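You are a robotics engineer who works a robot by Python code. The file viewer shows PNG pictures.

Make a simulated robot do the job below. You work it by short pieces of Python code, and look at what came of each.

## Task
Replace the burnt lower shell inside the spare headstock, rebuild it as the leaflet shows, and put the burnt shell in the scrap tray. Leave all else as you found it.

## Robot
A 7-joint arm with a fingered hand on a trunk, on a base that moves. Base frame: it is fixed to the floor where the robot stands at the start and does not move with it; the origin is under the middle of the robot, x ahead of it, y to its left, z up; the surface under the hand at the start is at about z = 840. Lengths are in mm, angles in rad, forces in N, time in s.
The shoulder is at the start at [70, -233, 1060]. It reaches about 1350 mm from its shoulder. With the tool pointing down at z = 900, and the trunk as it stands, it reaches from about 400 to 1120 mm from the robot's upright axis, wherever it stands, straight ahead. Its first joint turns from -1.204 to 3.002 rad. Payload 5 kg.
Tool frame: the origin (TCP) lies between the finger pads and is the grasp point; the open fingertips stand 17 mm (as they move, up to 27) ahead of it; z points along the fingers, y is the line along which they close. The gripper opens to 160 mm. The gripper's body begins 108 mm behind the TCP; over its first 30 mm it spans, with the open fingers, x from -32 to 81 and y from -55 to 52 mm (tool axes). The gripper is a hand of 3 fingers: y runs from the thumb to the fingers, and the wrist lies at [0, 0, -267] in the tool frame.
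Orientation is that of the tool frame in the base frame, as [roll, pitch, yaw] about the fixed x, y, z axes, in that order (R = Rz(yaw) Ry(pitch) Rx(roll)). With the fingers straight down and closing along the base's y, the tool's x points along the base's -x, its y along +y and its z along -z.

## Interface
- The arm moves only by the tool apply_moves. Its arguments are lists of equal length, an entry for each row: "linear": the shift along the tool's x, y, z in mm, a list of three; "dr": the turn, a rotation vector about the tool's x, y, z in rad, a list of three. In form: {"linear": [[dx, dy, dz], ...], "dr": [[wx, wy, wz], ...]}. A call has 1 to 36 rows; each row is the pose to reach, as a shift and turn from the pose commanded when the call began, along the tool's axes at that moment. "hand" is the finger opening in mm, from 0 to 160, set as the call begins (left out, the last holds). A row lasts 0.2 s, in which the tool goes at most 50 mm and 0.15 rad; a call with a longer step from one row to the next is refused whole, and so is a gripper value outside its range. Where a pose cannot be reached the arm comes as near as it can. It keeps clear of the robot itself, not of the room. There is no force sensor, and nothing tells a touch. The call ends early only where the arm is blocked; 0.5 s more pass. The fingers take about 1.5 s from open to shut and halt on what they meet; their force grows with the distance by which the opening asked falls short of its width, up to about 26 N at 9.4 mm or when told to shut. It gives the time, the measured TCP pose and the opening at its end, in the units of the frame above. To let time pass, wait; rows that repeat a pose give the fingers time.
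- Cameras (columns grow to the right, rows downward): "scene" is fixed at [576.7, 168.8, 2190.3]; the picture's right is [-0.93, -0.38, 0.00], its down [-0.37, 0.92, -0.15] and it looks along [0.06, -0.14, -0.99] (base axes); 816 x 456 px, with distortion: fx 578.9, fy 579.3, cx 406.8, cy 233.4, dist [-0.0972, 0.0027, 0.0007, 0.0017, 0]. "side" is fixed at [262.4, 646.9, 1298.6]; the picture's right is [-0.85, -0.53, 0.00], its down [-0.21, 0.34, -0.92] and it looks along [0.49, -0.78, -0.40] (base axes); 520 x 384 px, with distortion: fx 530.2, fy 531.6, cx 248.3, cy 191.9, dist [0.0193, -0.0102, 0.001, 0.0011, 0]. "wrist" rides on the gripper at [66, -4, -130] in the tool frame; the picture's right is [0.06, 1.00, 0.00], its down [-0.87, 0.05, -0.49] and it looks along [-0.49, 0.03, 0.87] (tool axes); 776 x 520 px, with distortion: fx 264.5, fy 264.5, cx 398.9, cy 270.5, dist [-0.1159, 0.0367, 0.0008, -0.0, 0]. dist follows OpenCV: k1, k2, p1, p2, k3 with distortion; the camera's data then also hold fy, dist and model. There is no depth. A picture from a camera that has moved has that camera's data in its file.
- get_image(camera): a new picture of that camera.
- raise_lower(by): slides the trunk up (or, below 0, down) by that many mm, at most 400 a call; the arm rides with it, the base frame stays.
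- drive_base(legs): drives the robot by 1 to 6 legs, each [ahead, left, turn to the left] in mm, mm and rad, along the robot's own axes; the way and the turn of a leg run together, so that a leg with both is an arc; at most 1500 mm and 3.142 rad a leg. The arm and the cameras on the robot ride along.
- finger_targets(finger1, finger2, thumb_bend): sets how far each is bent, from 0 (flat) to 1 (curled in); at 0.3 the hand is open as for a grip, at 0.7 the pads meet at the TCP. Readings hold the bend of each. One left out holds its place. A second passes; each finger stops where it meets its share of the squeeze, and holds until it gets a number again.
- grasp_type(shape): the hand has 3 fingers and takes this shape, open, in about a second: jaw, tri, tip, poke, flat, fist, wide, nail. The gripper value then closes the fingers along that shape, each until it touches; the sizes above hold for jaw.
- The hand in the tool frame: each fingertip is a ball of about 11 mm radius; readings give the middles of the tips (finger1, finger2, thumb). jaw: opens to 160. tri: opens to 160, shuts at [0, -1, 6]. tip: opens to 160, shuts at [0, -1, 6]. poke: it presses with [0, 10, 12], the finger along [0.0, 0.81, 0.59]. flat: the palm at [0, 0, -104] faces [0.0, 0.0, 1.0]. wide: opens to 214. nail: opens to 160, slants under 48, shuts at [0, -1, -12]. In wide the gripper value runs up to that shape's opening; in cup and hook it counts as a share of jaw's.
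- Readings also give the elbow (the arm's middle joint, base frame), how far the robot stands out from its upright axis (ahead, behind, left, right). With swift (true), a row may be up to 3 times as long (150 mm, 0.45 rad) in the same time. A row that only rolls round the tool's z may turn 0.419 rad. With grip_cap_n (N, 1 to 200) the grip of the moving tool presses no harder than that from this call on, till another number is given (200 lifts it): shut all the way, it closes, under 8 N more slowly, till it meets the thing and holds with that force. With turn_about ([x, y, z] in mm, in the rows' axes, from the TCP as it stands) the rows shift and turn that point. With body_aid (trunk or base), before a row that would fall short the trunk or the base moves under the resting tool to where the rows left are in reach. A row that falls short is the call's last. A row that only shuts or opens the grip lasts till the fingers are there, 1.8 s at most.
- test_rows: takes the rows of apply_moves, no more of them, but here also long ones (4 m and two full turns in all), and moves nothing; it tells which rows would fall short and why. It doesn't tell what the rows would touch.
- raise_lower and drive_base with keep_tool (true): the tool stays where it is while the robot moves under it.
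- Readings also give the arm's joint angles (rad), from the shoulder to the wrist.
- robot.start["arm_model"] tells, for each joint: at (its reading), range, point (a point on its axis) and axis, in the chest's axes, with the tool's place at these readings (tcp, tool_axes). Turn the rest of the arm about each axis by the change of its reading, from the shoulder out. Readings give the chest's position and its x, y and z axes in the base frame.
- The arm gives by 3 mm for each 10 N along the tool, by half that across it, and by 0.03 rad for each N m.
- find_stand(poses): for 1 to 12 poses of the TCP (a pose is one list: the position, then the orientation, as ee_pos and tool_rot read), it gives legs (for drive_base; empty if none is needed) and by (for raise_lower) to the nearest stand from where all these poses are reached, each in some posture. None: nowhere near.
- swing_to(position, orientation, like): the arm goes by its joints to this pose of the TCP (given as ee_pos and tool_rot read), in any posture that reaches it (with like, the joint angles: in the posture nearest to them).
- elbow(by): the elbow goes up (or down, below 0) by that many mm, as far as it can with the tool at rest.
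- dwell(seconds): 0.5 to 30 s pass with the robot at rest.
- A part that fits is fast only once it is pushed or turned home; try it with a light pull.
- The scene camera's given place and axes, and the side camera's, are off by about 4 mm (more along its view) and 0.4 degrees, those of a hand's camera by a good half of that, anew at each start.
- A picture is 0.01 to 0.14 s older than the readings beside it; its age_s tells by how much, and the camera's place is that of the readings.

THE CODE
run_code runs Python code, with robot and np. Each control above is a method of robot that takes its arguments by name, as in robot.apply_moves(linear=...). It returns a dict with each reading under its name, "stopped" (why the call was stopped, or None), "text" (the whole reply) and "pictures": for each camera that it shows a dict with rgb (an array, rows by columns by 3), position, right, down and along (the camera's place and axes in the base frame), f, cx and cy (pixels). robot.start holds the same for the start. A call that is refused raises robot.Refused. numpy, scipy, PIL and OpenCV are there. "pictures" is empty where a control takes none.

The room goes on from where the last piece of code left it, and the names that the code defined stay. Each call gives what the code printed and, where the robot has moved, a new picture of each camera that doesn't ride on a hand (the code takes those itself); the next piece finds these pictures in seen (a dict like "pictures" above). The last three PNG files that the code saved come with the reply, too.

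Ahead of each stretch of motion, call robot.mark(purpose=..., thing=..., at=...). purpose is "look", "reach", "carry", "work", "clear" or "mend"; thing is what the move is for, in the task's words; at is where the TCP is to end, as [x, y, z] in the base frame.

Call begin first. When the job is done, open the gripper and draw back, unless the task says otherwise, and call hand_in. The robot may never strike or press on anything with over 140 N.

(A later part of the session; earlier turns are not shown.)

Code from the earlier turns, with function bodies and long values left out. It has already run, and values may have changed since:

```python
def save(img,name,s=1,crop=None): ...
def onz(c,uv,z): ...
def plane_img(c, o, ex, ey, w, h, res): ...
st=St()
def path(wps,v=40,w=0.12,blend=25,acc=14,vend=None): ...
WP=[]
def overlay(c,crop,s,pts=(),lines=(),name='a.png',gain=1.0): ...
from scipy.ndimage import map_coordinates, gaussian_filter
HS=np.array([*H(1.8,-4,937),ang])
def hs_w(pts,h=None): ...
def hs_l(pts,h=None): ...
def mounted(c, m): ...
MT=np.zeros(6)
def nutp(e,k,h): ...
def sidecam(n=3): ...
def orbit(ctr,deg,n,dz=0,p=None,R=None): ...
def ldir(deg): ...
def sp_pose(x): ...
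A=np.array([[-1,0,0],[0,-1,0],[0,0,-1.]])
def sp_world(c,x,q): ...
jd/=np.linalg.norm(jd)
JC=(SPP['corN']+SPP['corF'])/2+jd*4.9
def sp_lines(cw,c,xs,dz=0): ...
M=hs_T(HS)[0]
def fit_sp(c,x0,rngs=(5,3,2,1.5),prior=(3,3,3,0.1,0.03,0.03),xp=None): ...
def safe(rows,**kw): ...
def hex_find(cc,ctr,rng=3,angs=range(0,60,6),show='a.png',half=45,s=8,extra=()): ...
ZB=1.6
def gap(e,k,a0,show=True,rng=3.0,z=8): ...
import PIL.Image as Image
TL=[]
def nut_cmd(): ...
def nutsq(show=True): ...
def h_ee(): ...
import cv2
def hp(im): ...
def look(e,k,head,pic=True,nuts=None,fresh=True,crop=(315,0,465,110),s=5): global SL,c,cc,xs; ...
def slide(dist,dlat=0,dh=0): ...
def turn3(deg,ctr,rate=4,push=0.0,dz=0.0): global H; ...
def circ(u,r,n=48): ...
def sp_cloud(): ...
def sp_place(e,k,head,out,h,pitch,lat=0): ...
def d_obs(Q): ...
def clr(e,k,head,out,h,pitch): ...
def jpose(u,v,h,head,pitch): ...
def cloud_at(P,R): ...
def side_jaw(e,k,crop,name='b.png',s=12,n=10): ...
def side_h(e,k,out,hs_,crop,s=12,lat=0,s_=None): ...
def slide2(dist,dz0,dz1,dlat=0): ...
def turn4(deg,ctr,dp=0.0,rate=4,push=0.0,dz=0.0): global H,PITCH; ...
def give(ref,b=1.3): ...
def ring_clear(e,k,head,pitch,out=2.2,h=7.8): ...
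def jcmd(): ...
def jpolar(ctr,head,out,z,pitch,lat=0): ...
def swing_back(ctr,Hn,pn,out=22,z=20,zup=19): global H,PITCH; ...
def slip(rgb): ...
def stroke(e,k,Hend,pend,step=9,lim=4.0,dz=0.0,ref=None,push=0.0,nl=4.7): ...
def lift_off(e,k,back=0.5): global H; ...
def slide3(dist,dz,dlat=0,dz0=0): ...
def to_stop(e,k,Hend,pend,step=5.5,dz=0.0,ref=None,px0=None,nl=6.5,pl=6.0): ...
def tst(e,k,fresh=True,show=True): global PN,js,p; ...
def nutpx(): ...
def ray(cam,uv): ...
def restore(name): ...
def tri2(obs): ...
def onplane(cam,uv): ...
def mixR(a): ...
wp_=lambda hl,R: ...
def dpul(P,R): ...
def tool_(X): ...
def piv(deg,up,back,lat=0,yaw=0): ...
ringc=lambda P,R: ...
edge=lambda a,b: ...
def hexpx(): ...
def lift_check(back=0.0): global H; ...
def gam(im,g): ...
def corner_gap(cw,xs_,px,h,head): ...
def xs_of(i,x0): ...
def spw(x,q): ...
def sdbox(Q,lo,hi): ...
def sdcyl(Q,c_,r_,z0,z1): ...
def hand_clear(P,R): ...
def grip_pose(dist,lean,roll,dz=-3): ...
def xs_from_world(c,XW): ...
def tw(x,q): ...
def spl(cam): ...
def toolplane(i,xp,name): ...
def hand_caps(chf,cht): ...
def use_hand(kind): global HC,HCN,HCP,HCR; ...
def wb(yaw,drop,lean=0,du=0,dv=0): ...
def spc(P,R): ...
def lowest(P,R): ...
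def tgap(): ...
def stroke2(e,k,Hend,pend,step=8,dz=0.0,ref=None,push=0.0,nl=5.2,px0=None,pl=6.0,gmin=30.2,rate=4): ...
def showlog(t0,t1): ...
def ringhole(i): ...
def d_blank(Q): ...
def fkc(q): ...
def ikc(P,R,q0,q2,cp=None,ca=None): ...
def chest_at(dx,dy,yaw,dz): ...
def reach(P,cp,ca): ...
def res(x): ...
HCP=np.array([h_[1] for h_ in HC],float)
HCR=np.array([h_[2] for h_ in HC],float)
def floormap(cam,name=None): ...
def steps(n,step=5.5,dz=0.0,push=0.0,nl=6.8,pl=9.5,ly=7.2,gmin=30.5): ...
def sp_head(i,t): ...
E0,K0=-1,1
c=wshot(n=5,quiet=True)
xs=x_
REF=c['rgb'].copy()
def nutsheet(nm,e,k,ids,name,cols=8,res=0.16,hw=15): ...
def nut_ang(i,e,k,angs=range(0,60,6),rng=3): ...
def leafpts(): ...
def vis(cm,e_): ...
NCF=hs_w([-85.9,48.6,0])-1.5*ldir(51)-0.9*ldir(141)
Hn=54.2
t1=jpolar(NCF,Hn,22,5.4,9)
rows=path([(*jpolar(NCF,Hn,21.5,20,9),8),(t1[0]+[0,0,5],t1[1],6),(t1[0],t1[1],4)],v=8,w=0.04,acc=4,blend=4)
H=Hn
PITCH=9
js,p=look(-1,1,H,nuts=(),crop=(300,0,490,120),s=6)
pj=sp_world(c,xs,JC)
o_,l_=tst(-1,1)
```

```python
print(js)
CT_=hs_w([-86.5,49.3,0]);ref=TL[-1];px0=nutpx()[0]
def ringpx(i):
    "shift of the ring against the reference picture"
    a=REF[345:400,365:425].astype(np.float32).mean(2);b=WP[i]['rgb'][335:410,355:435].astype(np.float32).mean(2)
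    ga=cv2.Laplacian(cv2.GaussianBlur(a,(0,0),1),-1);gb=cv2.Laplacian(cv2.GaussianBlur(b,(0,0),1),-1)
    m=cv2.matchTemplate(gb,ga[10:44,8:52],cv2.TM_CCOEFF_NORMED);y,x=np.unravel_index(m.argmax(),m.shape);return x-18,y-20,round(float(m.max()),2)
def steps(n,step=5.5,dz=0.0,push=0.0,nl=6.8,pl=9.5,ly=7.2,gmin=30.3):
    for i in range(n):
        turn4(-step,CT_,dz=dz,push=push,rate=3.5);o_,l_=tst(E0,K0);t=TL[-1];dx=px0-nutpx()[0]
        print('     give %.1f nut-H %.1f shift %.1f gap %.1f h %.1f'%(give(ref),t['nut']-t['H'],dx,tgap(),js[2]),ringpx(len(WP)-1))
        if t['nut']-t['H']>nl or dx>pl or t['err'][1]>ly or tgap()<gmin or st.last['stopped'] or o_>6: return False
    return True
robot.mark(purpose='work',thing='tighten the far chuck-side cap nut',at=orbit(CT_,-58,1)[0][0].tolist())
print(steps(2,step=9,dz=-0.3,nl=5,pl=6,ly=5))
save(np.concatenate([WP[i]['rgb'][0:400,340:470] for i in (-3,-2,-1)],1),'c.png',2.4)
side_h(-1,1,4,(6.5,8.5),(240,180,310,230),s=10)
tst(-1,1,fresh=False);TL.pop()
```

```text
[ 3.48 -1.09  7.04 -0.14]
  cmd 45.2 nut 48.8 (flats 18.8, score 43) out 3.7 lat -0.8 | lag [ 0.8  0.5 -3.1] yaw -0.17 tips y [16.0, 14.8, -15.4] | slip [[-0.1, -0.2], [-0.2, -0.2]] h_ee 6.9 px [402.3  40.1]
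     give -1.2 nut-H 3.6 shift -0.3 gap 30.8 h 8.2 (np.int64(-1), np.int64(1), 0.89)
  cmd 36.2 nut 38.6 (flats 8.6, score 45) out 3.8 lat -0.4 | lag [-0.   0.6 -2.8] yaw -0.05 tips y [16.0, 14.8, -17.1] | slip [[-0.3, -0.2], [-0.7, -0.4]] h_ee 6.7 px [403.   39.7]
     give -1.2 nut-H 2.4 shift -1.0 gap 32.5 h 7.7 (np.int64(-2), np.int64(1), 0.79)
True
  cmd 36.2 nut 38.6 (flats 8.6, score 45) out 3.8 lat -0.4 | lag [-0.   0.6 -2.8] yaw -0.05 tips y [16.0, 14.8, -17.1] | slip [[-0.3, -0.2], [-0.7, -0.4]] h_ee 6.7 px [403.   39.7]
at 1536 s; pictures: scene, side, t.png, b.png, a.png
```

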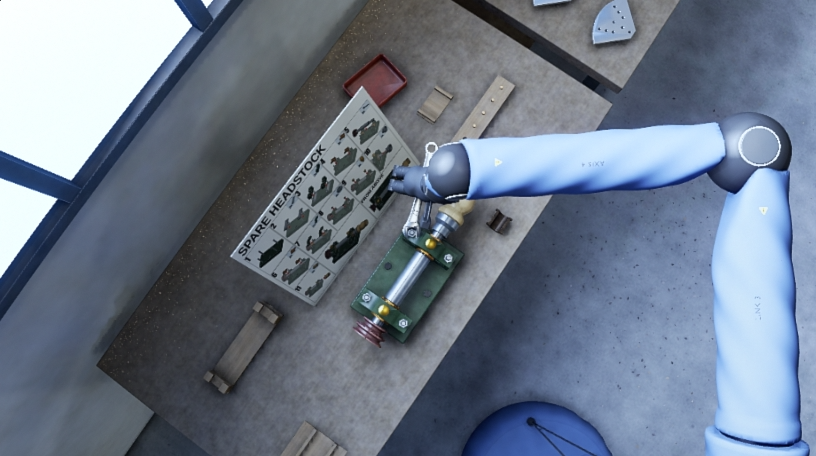

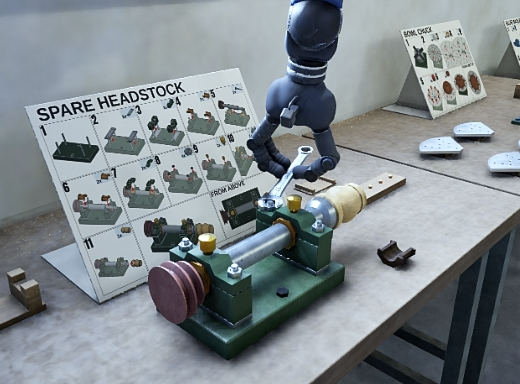

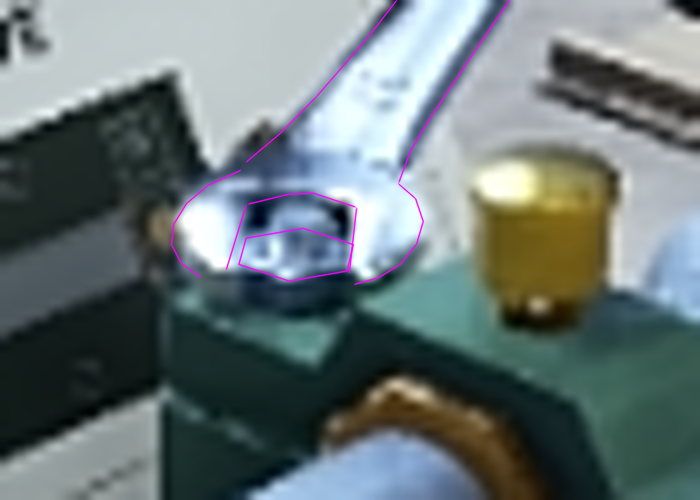

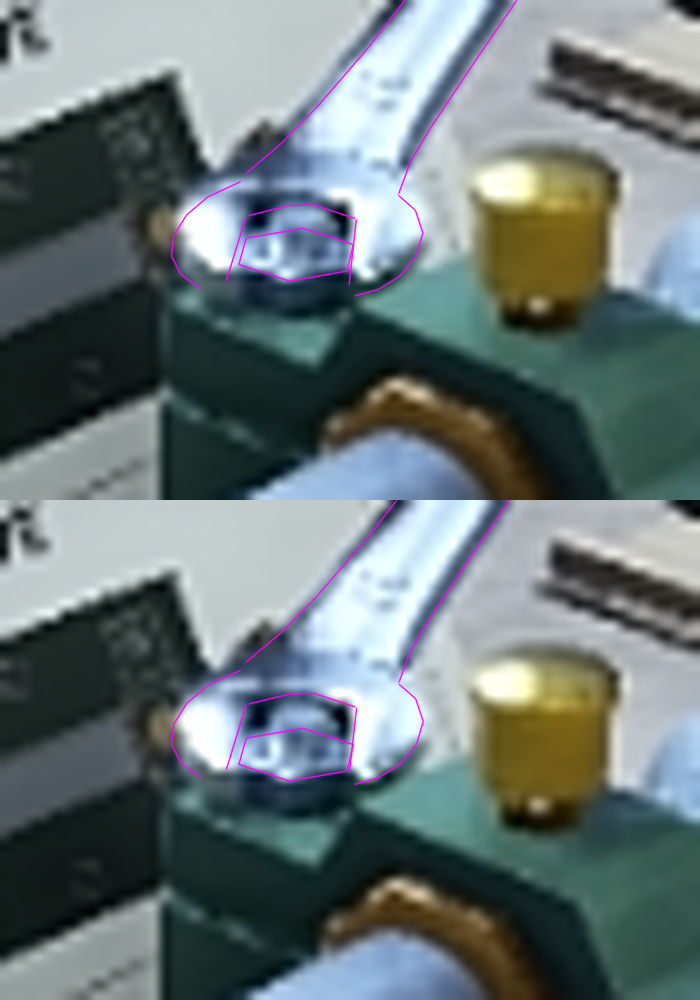

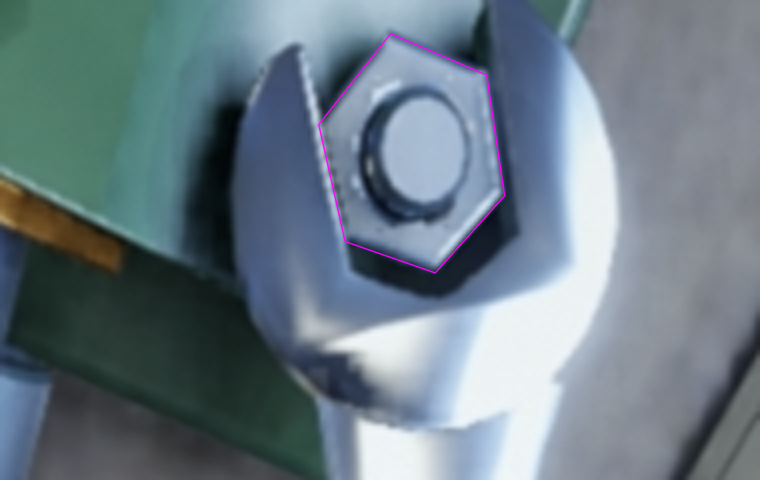

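```python
print(steps(2,step=10,dz=0.0,nl=5,pl=6,ly=5))
save(np.concatenate([WP[i]['rgb'][0:400,340:470] for i in (-5,-3,-2,-1)],1),'c.png',2.4)
s_=sidecam(8);save(s_['rgb'],'b.png',6,(230,120,410,250))
```

```text
cmd 26.2 nut 29.0 (flats 59.0, score 45) out 3.7 lat -0.2 | lag [ 1.9 -0.5 -1.8] yaw 0.06 tips y [16.0, 14.8, -16.2] | slip [[0.1, -0.2], '?'] h_ee 7.8 px [403.9  39.9]
     give -2.2 nut-H 2.8 shift -1.9 gap 31.6 h 5.0 (np.int64(-1), np.int64(0), 0.74)
  cmd 16.2 nut 18.6 (flats 48.6, score 43) out 3.7 lat -0.2 | lag [ 0.3 -0.4 -3.2] yaw 0.05 tips y [16.0, 14.8, -16.2] | slip [[-0.4, -0.3], '?'] h_ee 6.2 px [402.9  39.9]
     give -2.1 nut-H 2.4 shift -1.0 gap 31.6 h 9.3 (np.int64(-5), np.int64(5), 0.28)
True
at 1545 s; pictures: scene, side, a.png, c.png, b.png
```

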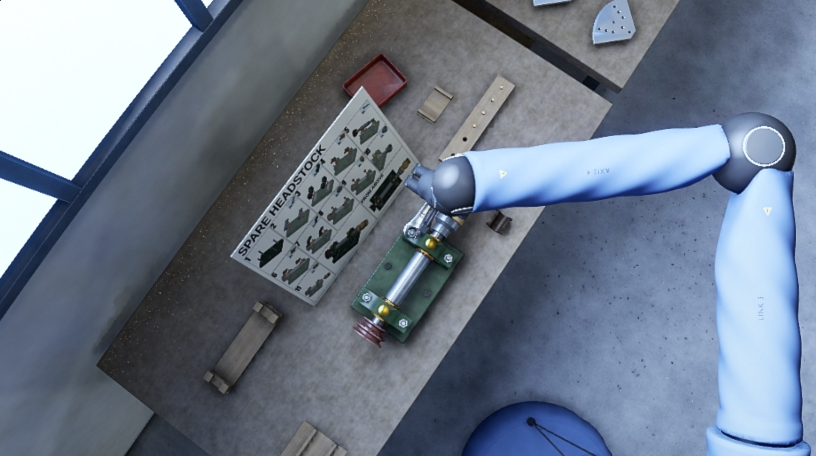

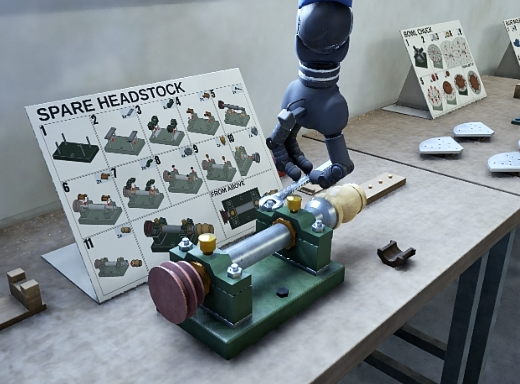

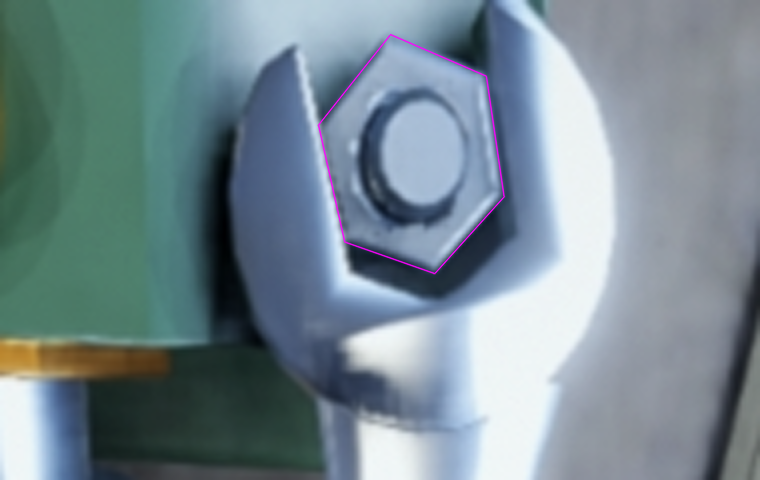

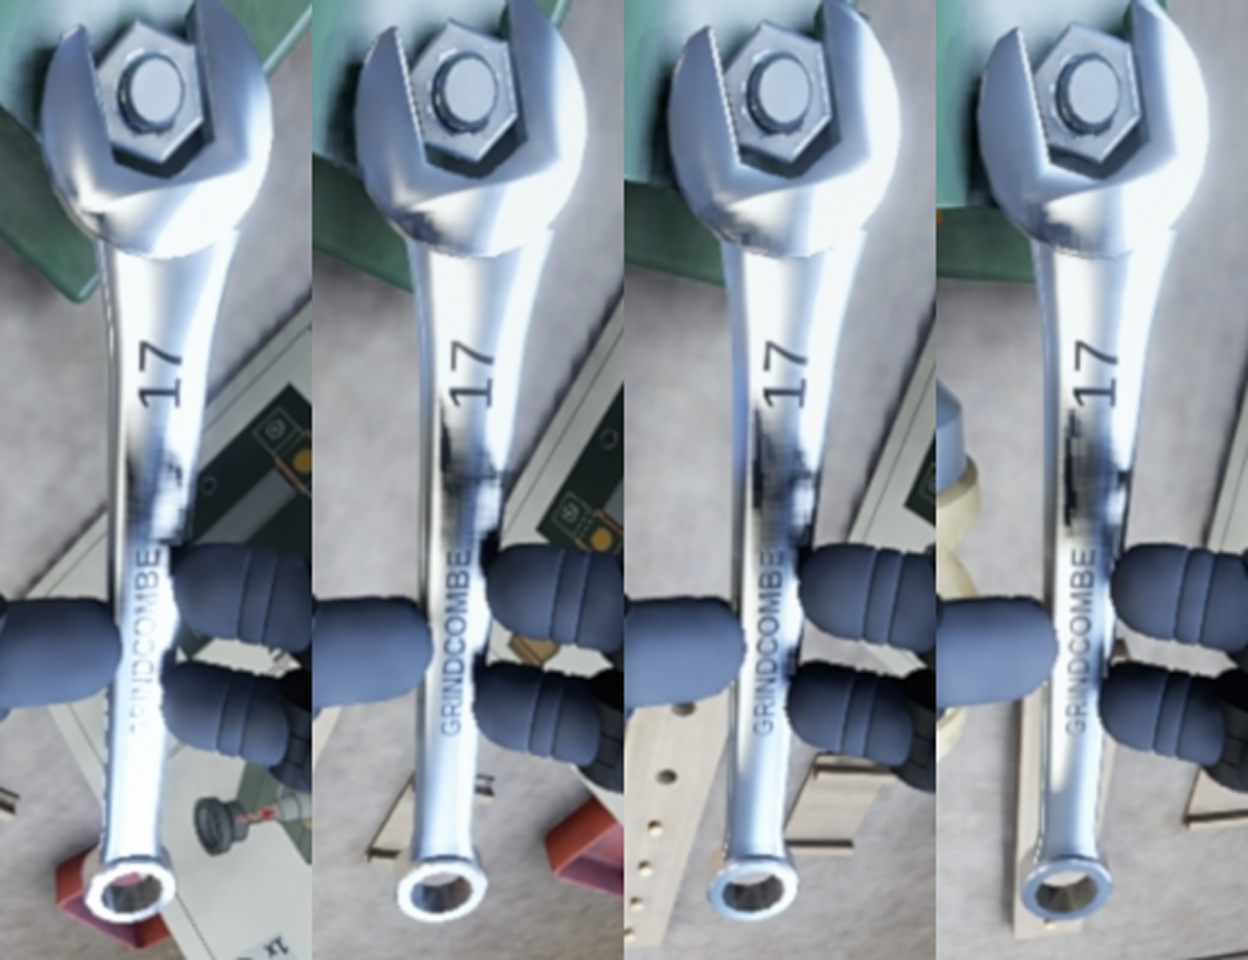

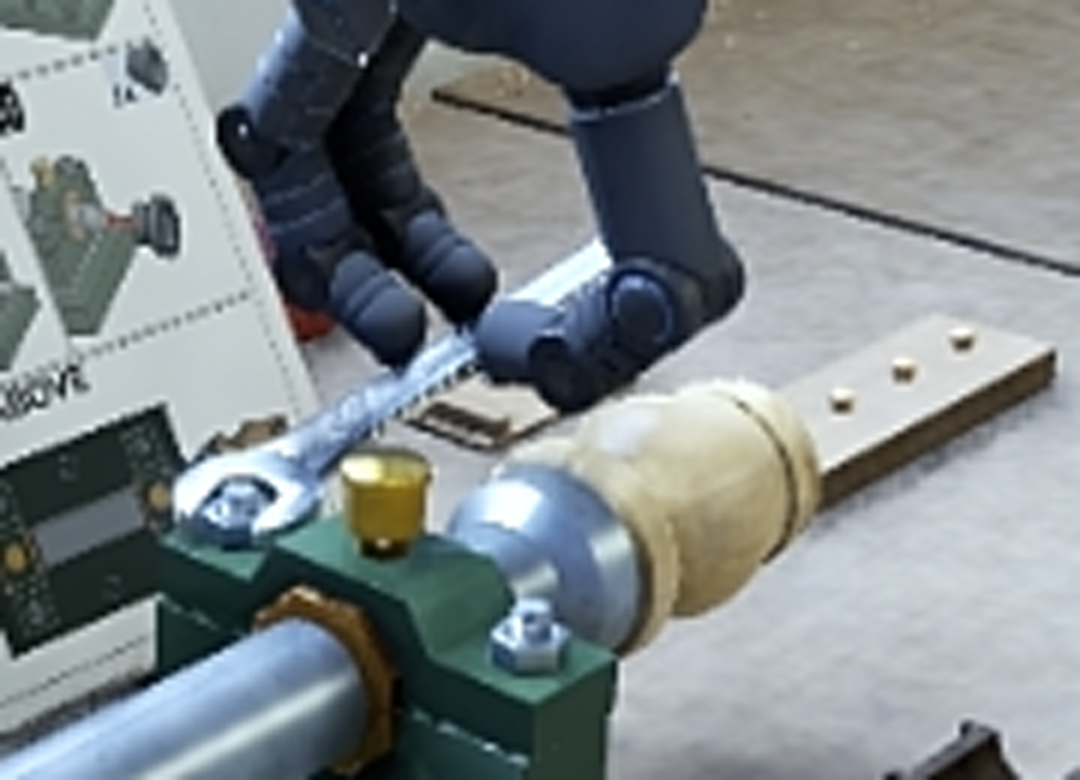

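```python
print(steps(3,step=6.9,dz=0.1,nl=5.5,pl=6,ly=5))
save(np.concatenate([WP[i]['rgb'][0:400,340:470] for i in (-4,-3,-2,-1)],1),'c.png',2.4)
s_=sidecam(8);save(s_['rgb'],'b.png',6,(230,120,410,250));print(st.last['joint angles'])
```

```text
cmd 9.3 nut 11.7 (flats 41.7, score 45) out 3.9 lat -0.4 | lag [ 1.2 -0.7 -2.4] yaw 0.22 tips y [16.0, 15.2, -16.2] | slip [[-0.7, -0.7], '?'] h_ee 7.7 px [402.2  38.9]
     give -2.2 nut-H 2.4 shift -0.2 gap 31.8 h 9.4 (np.int64(-2), np.int64(0), 0.28)
  cmd 2.4 nut 5.3 (flats 35.3, score 45) out 4.5 lat -1.3 | lag [-0.2 -1.3 -1.3] yaw 0.12 tips y [16.0, 15.2, -16.2] | slip [[-1.0, -0.2], '?'] h_ee 5.9 px [401.   38.2]
     give -2.9 nut-H 2.9 shift 1.0 gap 31.8 h 7.6 (np.int64(-1), np.int64(3), 0.31)
  cmd -4.5 nut -1.5 (flats 28.5, score 44) out 4.2 lat -1.4 | lag [-0.8 -0.5 -2.2] yaw 0.32 tips y [16.0, 15.2, -16.2] | slip [[-0.9, -0.3], '?'] h_ee 6.7 px [401.2  39.1]
     give -2.1 nut-H 3.0 shift 0.8 gap 31.8 h 8.6 (np.int64(0), np.int64(4), 0.42)
True
[1.957, 1.229, -2.15, 1.885, -1.401, -0.171, 2.763]
at 1556 s; pictures: scene, side, a.png, c.png, b.png
```

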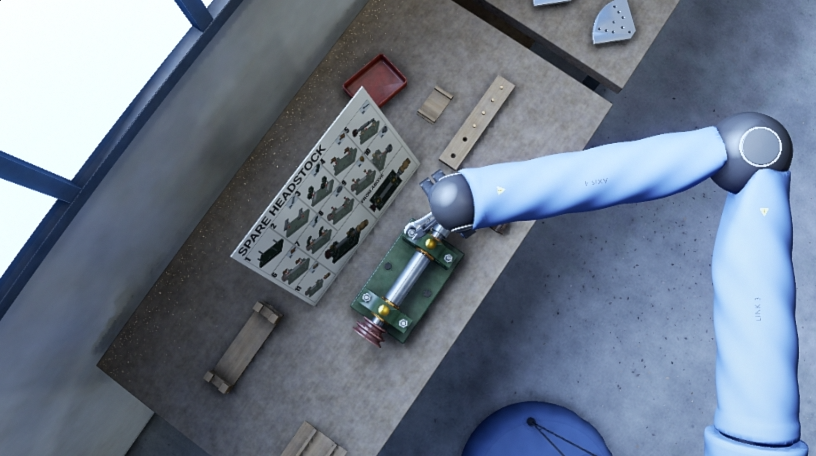

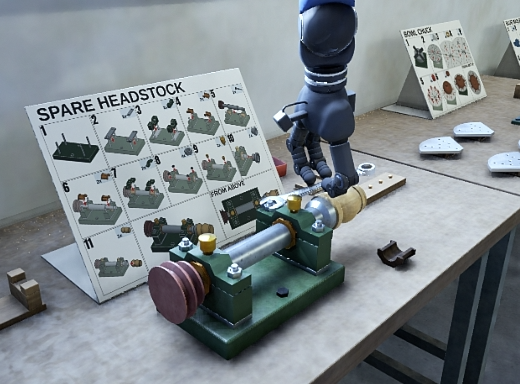

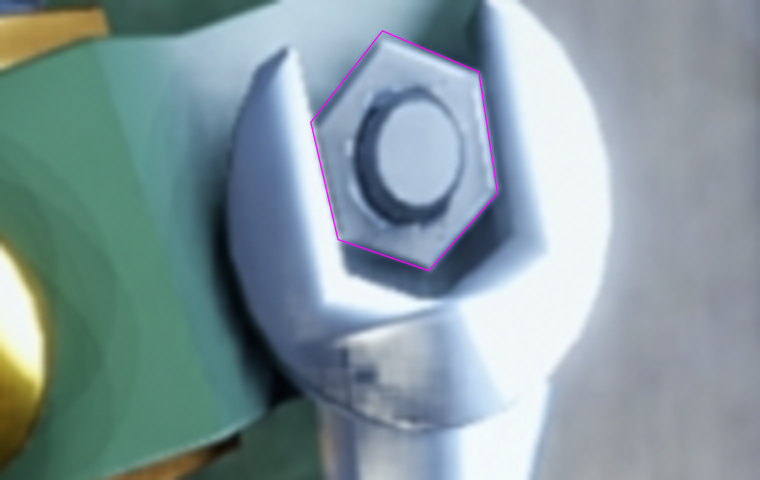

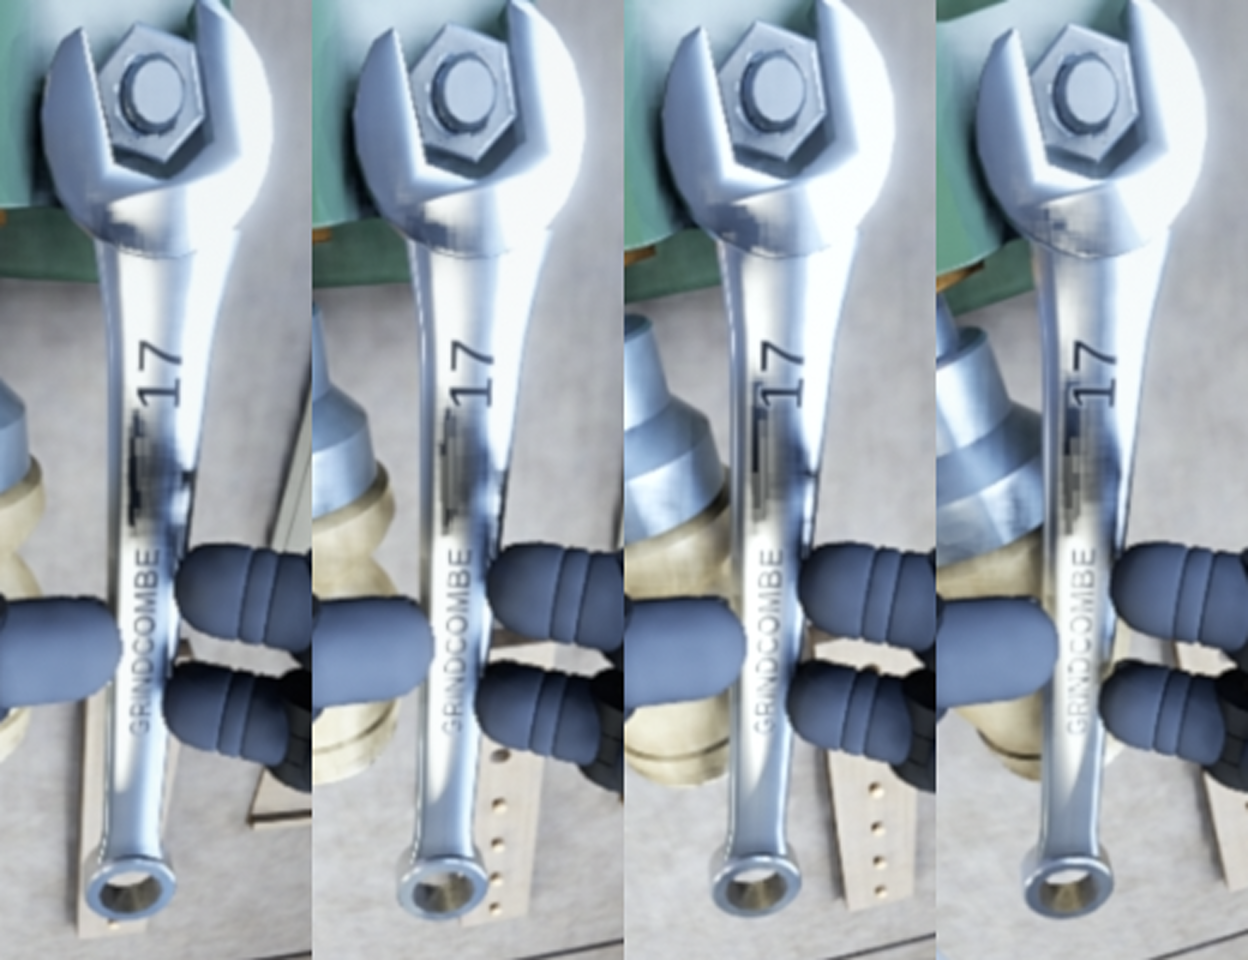

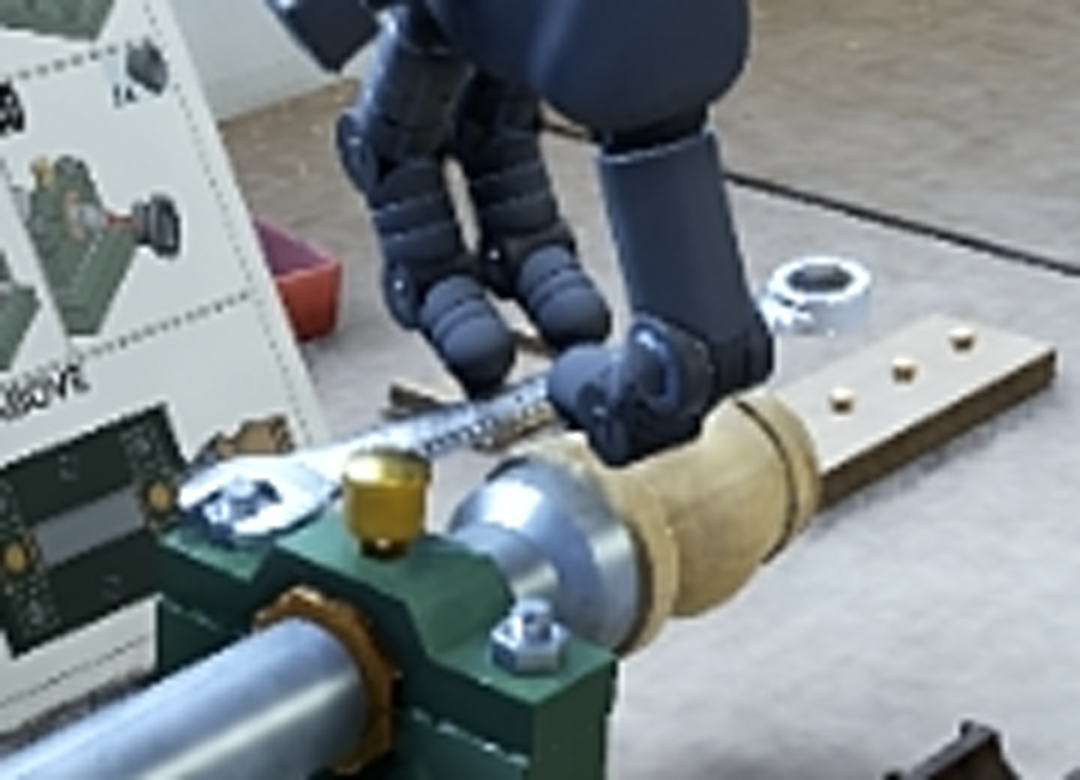

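```python
back=2.6
P,R=orbit(CT_,back,1)[0];rows=[orbit(CT_,back*a,1)[0] for a in(0.55,1)];ax=ldir(H+back)
rows+=[(P-ax*7*a+[0,0,1.1*a],R) for a in(0.15,0.45,0.8,1)]
print([round(float(d_blank(cloud_at(*x)+[0,0,3]).min()),1) for x in rows])
robot.mark(purpose='work',thing='re-set the spanner on the far chuck-side cap nut',at=rows[-1][0].tolist())
r=safe(rows,quiet=True);H+=back
nutsq();print(tgap(),st.R.T@(c['tcp']-st.p))
save(np.concatenate([WP[i]['rgb'][0:400,340:470] for i in (-2,-1)],1),'b.png',2.4)
```

```text
[4.8, 5.6, 5.8, 6.0, 6.3, 6.3]
  xs [97.7 -3.8  1.5] [ 9.5 -0.  -1.6] jaw [ 7.9 -0.7  9.8  0.5] tips [[15.0, 16.1, -10.6], [-15.1, 15.2, -10.0], [0.2, -16.2, -12.4]] 6.1 ee z 23.5
31.85 [ 1.5  -0.72 -2.07]
at 1558 s; pictures: scene, side, a.png, b.png
```

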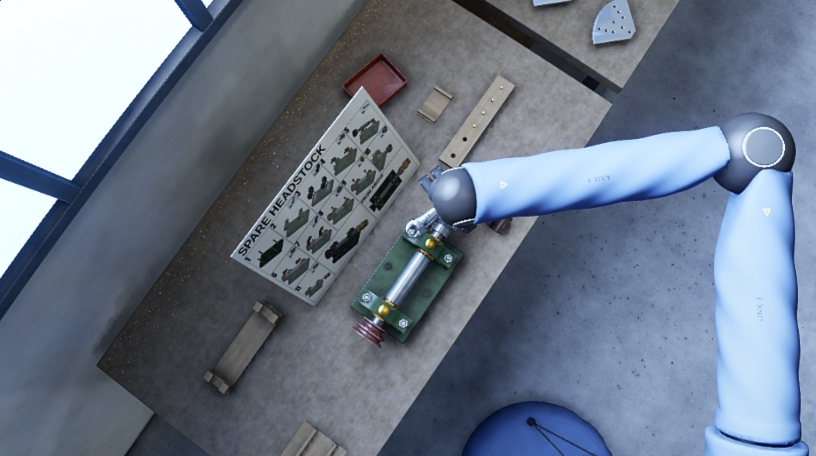

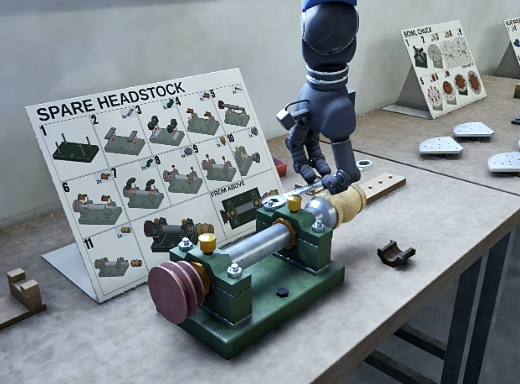

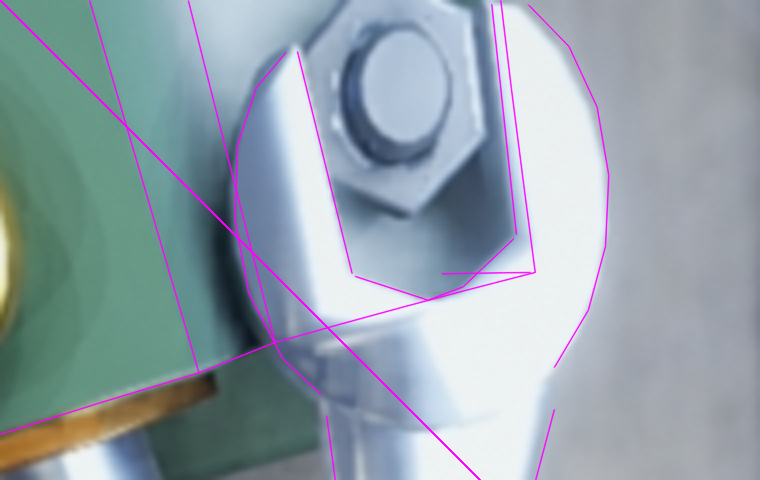

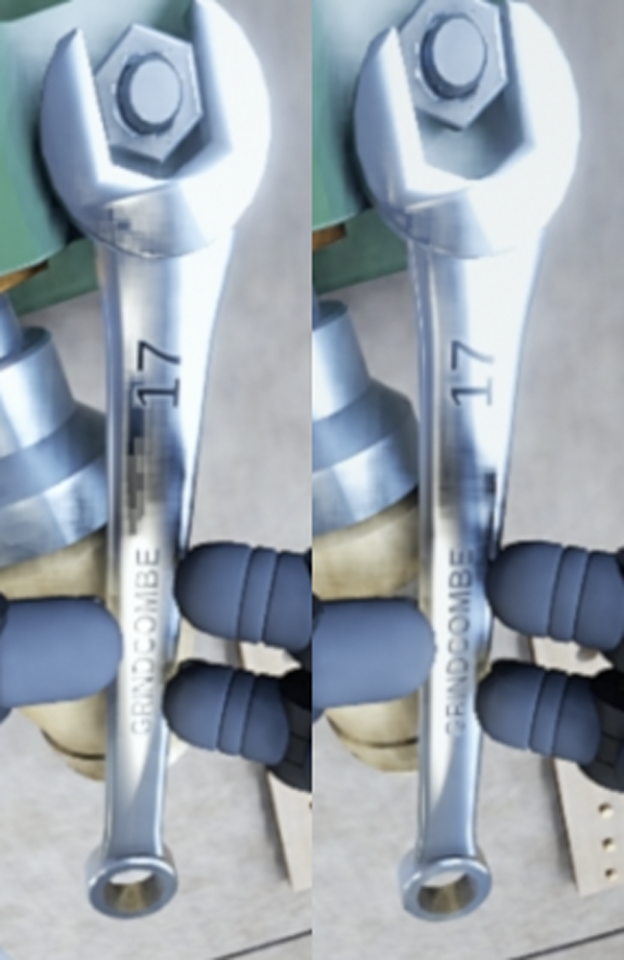

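```python
NCF=hs_w([-86.6,49.5,0]);Hn=57.6
d=jcmd()-NCF;o0=-d@ldir(H);l0=d@ldir(H+90);z0=d[2];print(o0,l0,z0)
t1=jpolar(NCF,Hn,21.5,4.7,12)
rows=[jpolar(NCF,H,o0+a,z0+b,PITCH,l0) for a,b in((1.5,0.8),(4.5,3.5),(7.5,7.5))]
n=11;w=np.array([min(1,0.3+0.3*i,0.25+0.3*(n-1-i)) for i in range(n)]);s=np.cumsum(w)/w.sum()
for a in s: rows.append(jpolar(NCF,H+(Hn-H)*a,21.5,z0+10-3.0*a**3,PITCH+(12-PITCH)*min(1,a*1.3),l0*(1-a)))
rows+=[jpolar(NCF,Hn,21.5,z_,12) for z_ in(8.5,5.8,4.7)]
for P,R in rows:
    Q=cloud_at(P,R)+[0,0,3.3];d_=d_obs(Q);Qh=hs_l(P+HCP@R.T)+[0,0,2]
    print([round(float(x),1) for x in(d_['leaf'],d_['hump'],d_['flat'],d_blank(Q).min(),(d_blank(Qh)-HCR).min())],end=' ')
robot.mark(purpose='work',thing='re-set the spanner on the far chuck-side cap nut',at=t1[0].tolist())
r=safe(rows,quiet=True);H=Hn;PITCH=12
js,p=look(-1,1,H,nuts=(),crop=(300,0,490,120),s=6,pic=False)
print('ee z',st.last['ee_pos'][2]-HS[2],h_ee(),st.last['fingertips'],hs_l(jcmd()))
g=gap(-1,1,28)
side_h(-1,1,21.5,(7,9),(240,180,310,230),s=12)
```

```text
10.891298252408085 0.18821706342127445 5.014135139051746
[107.4, 2.6, 3.3, 6.4, 5.3] [108.8, 4.1, 6.0, 6.8, 8.0] [110.9, 6.3, 10.0, 9.4, 12.0] [111.5, 8.2, 12.4, 11.4, 14.6] [110.1, 9.5, 12.4, 12.5, 15.5] [108.2, 11.4, 12.3, 14.3, 17.0] [106.1, 13.3, 12.1, 15.9, 18.9] [101.5, 15.1, 11.8, 17.7, 23.2] [80.3, 17.0, 11.4, 19.6, 30.2] [58.8, 18.3, 10.9, 21.0, 39.1] [38.1, 19.7, 10.3, 22.6, 48.9] [22.2, 20.8, 9.6, 23.8, 57.0] [13.1, 21.5, 9.1, 24.7, 62.4] [9.1, 21.7, 8.8, 25.0, 64.8] [7.3, 19.6, 5.3, 23.5, 62.3] [6.0, 18.1, 2.6, 22.5, 60.5] [5.4, 17.4, 1.6, 22.2, 59.7] spanner in hand [97.86 -2.89  1.48] [ 9.5   0.01 -0.96] 0.38 265 slip px [(np.float64(1.0), np.float64(-0.6), 0.76), (np.float64(0.0), np.float64(0.1), 0.53)]
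  fit: tcp shift [ 0.74 -2.38 -0.38] rot [0.96 1.77 0.14] n 26 md 0.05
jaw: out, lateral, height, angle [19.65 -0.26  8.17 -0.54]
ee z 27.354076806148214 7.112926792179996 [[15.0, 16.1, -10.6], [-15.1, 15.2, -10.0], [0.2, -15.8, -13.4]] [-97.36  68.21   4.81]
  nut flats 32.3 (score 17, off [-0.2  1.1]) -> jaw heading wanted 62.3; out, lat, h, angle [21.08  1.21  8.38 -5.28] ee z 27.4
at 1562 s; pictures: scene, side, a.png, t.png, b.png
```

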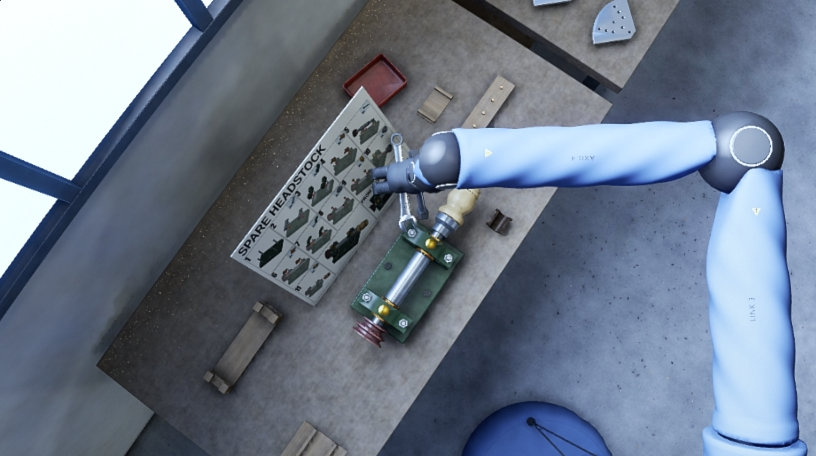

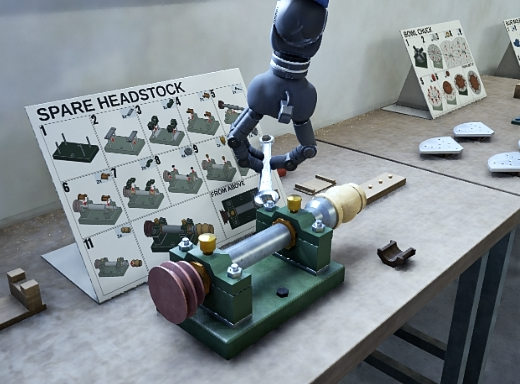

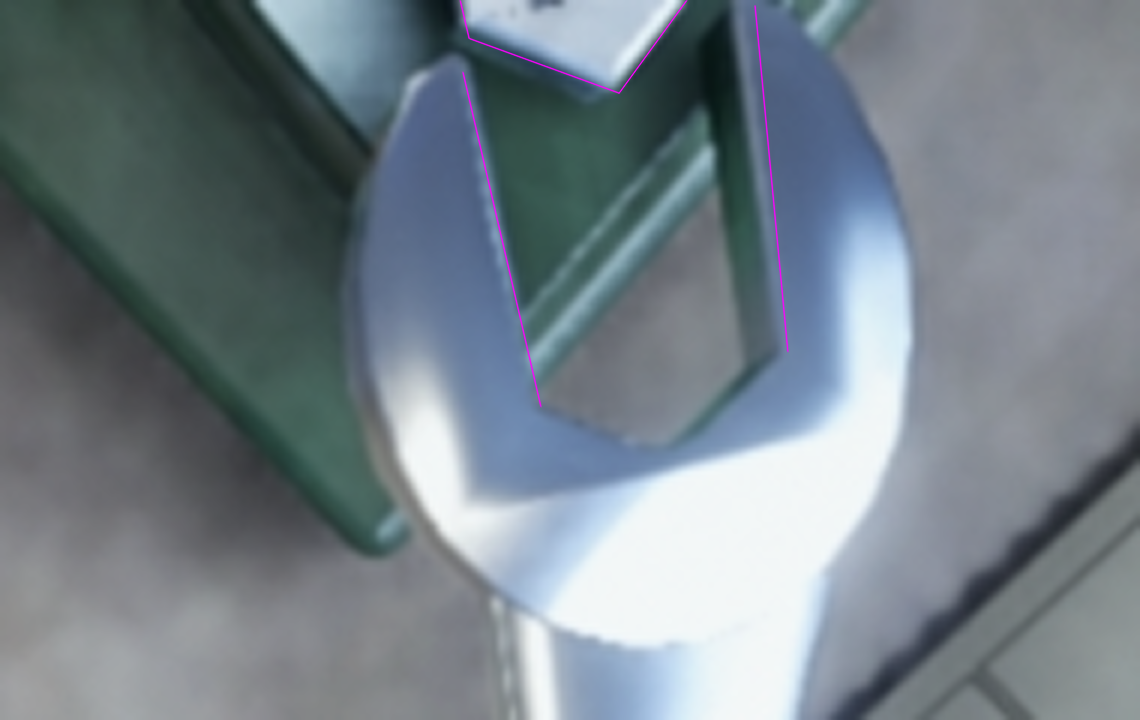

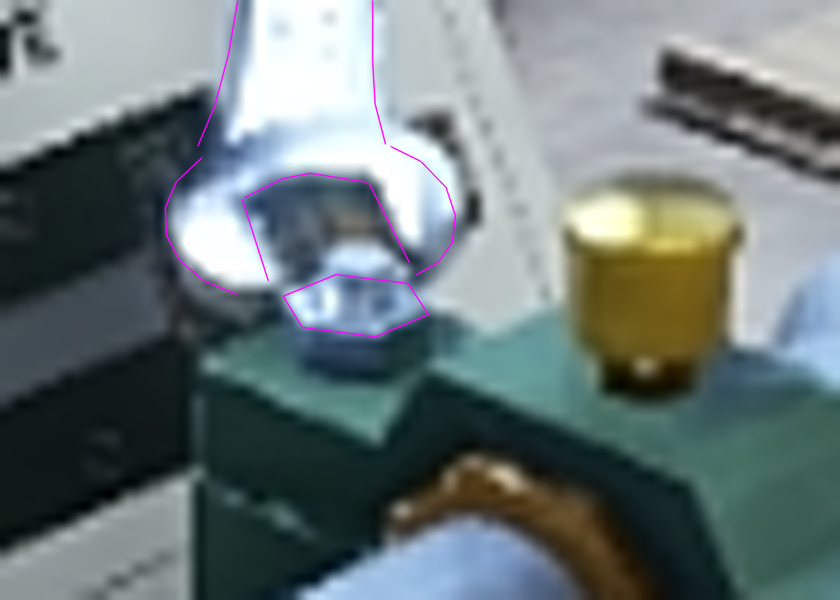

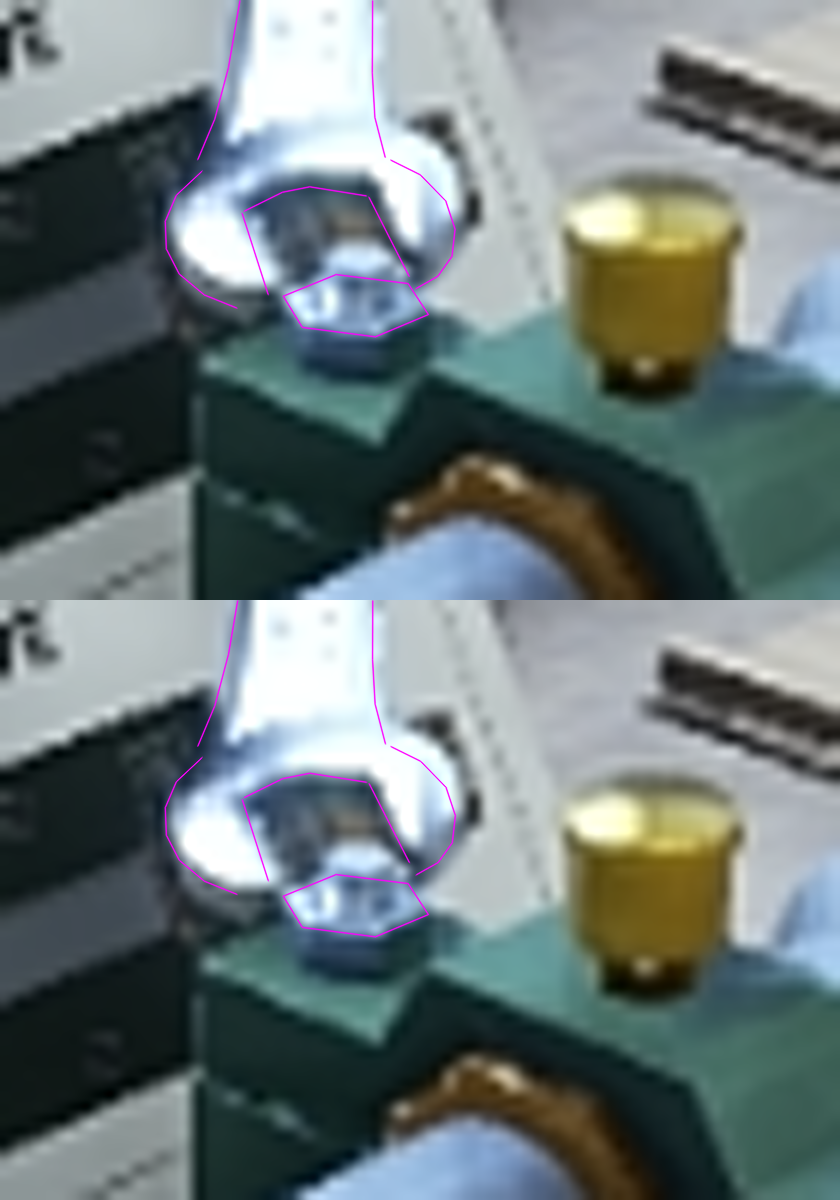

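```python
i0=len(WP)-1
def nut_ang2(i,angs,rng=3):
    cm=dict(mounted(WP[i],MT))
    for q_ in('gm','gx','gy','polys'): cm.pop(q_,None)
    P,a,s2=hex_find(cm,nutp(-1,1,8),rng=rng,show=None,angs=angs);return round(a,1),round(s2),np.round(hs_l(P),1)
print([(i,nut_ang2(i,range(20,40,4))) for i in(i0-2,i0-1)])
for i in(499,i0):
    cm=mounted(WP[i],MT);cm['sm']=[gaussian_filter(cm['rgb'][...,k_].astype(float),0.5) for k_ in range(3)]
    x2,uv,ln,md=fit_sp(cm,xs.copy(),rngs=(2,1.5,1.2),prior=(2,2,2,0.15,0.03,0.02),xp=xs.copy());print(i,x2[:3],np.degrees(x2[3:]),md,len(uv))
save(np.concatenate([WP[i]['rgb'][0:400,340:470] for i in (497,499,i0-1,i0)],1),'a.png',2.6)
P=nutp(-1,1,8);ims=[plane_img(mounted(WP[i],MT),P+M[:,0]*20+M[:,1]*20,-M[:,0],-M[:,1],40,40,0.1).copy() for i in(499,i0-2,i0-1,i0)]
Image.fromarray(np.hstack(ims)).save('b.png')
```

```text
[(507, (np.float64(28.0), 44, array([-86.3,  47. ,   8. ]))), (508, (np.float64(26.7), 35, array([-86.2,  47.9,   8. ])))]
499 [97.78 -3.57  1.98] [ 9.21 -0.41 -1.38] 0.3123340775882616 285
509 [98.01 -3.17  1.02] [12.8   0.3  -1.19] 0.33828484645638557 281
at 1562 s; pictures: a.png, b.png
```

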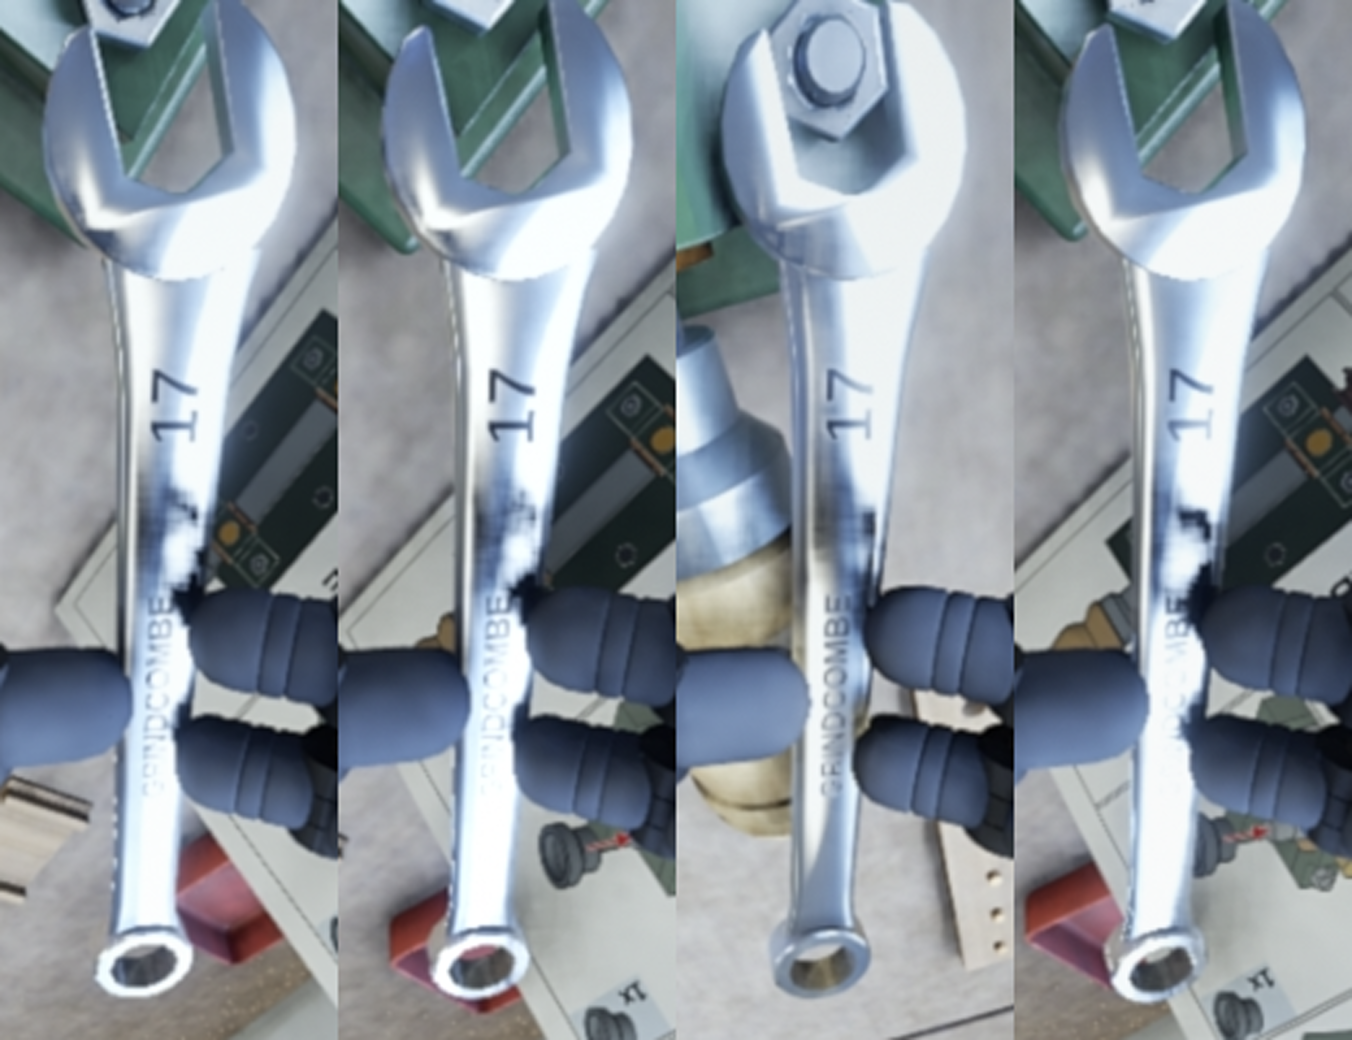

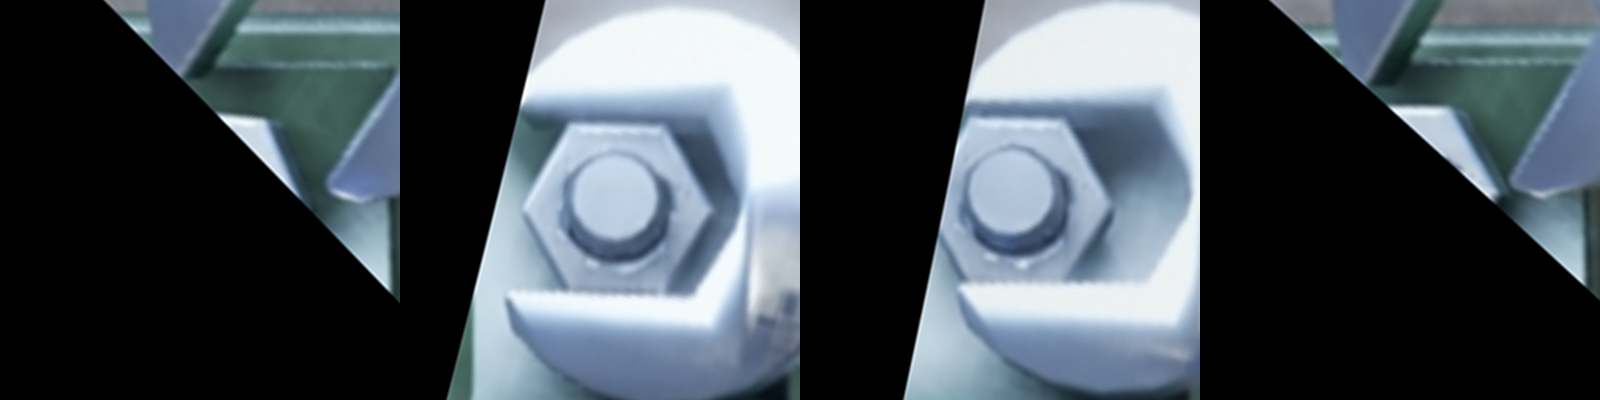

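```python
overlay(c,(365,0,435,50),14,name='b.png',gain=0.9)
for i,px,hd,x_ in((499,(397.9,11.4),54.2,np.array([97.78,-3.57,1.98,*np.radians([9.21,-0.41,-1.38])])),(i0,(402.8,14.6),58.6,x2)):
    cm=mounted(WP[i],MT);pj=sp_world(cm,x_,JC);v_=onz(cm,px,pj[2]-0.6);d=pj-v_
    dv=cm['R']@sp_pose(x_)[0]@A@jd;hh=np.degrees(np.arctan2(dv[1],dv[0])-HS[3])%360
    print(i,'out',-d@ldir(hd)+9.8,'lat',d@ldir(hd+90),'h',pj[2]-HS[2]+ZB,'jaw heading',hh)
```

```text
499 out 22.70504327116881 lat -0.2060770147535394 h 7.98139100492765 jaw heading 54.102786174529676
509 out 20.962403355453063 lat 1.1017439470350208 h 8.745534147396233 jaw heading 57.22540444979376
at 1562 s; pictures: b.png
```

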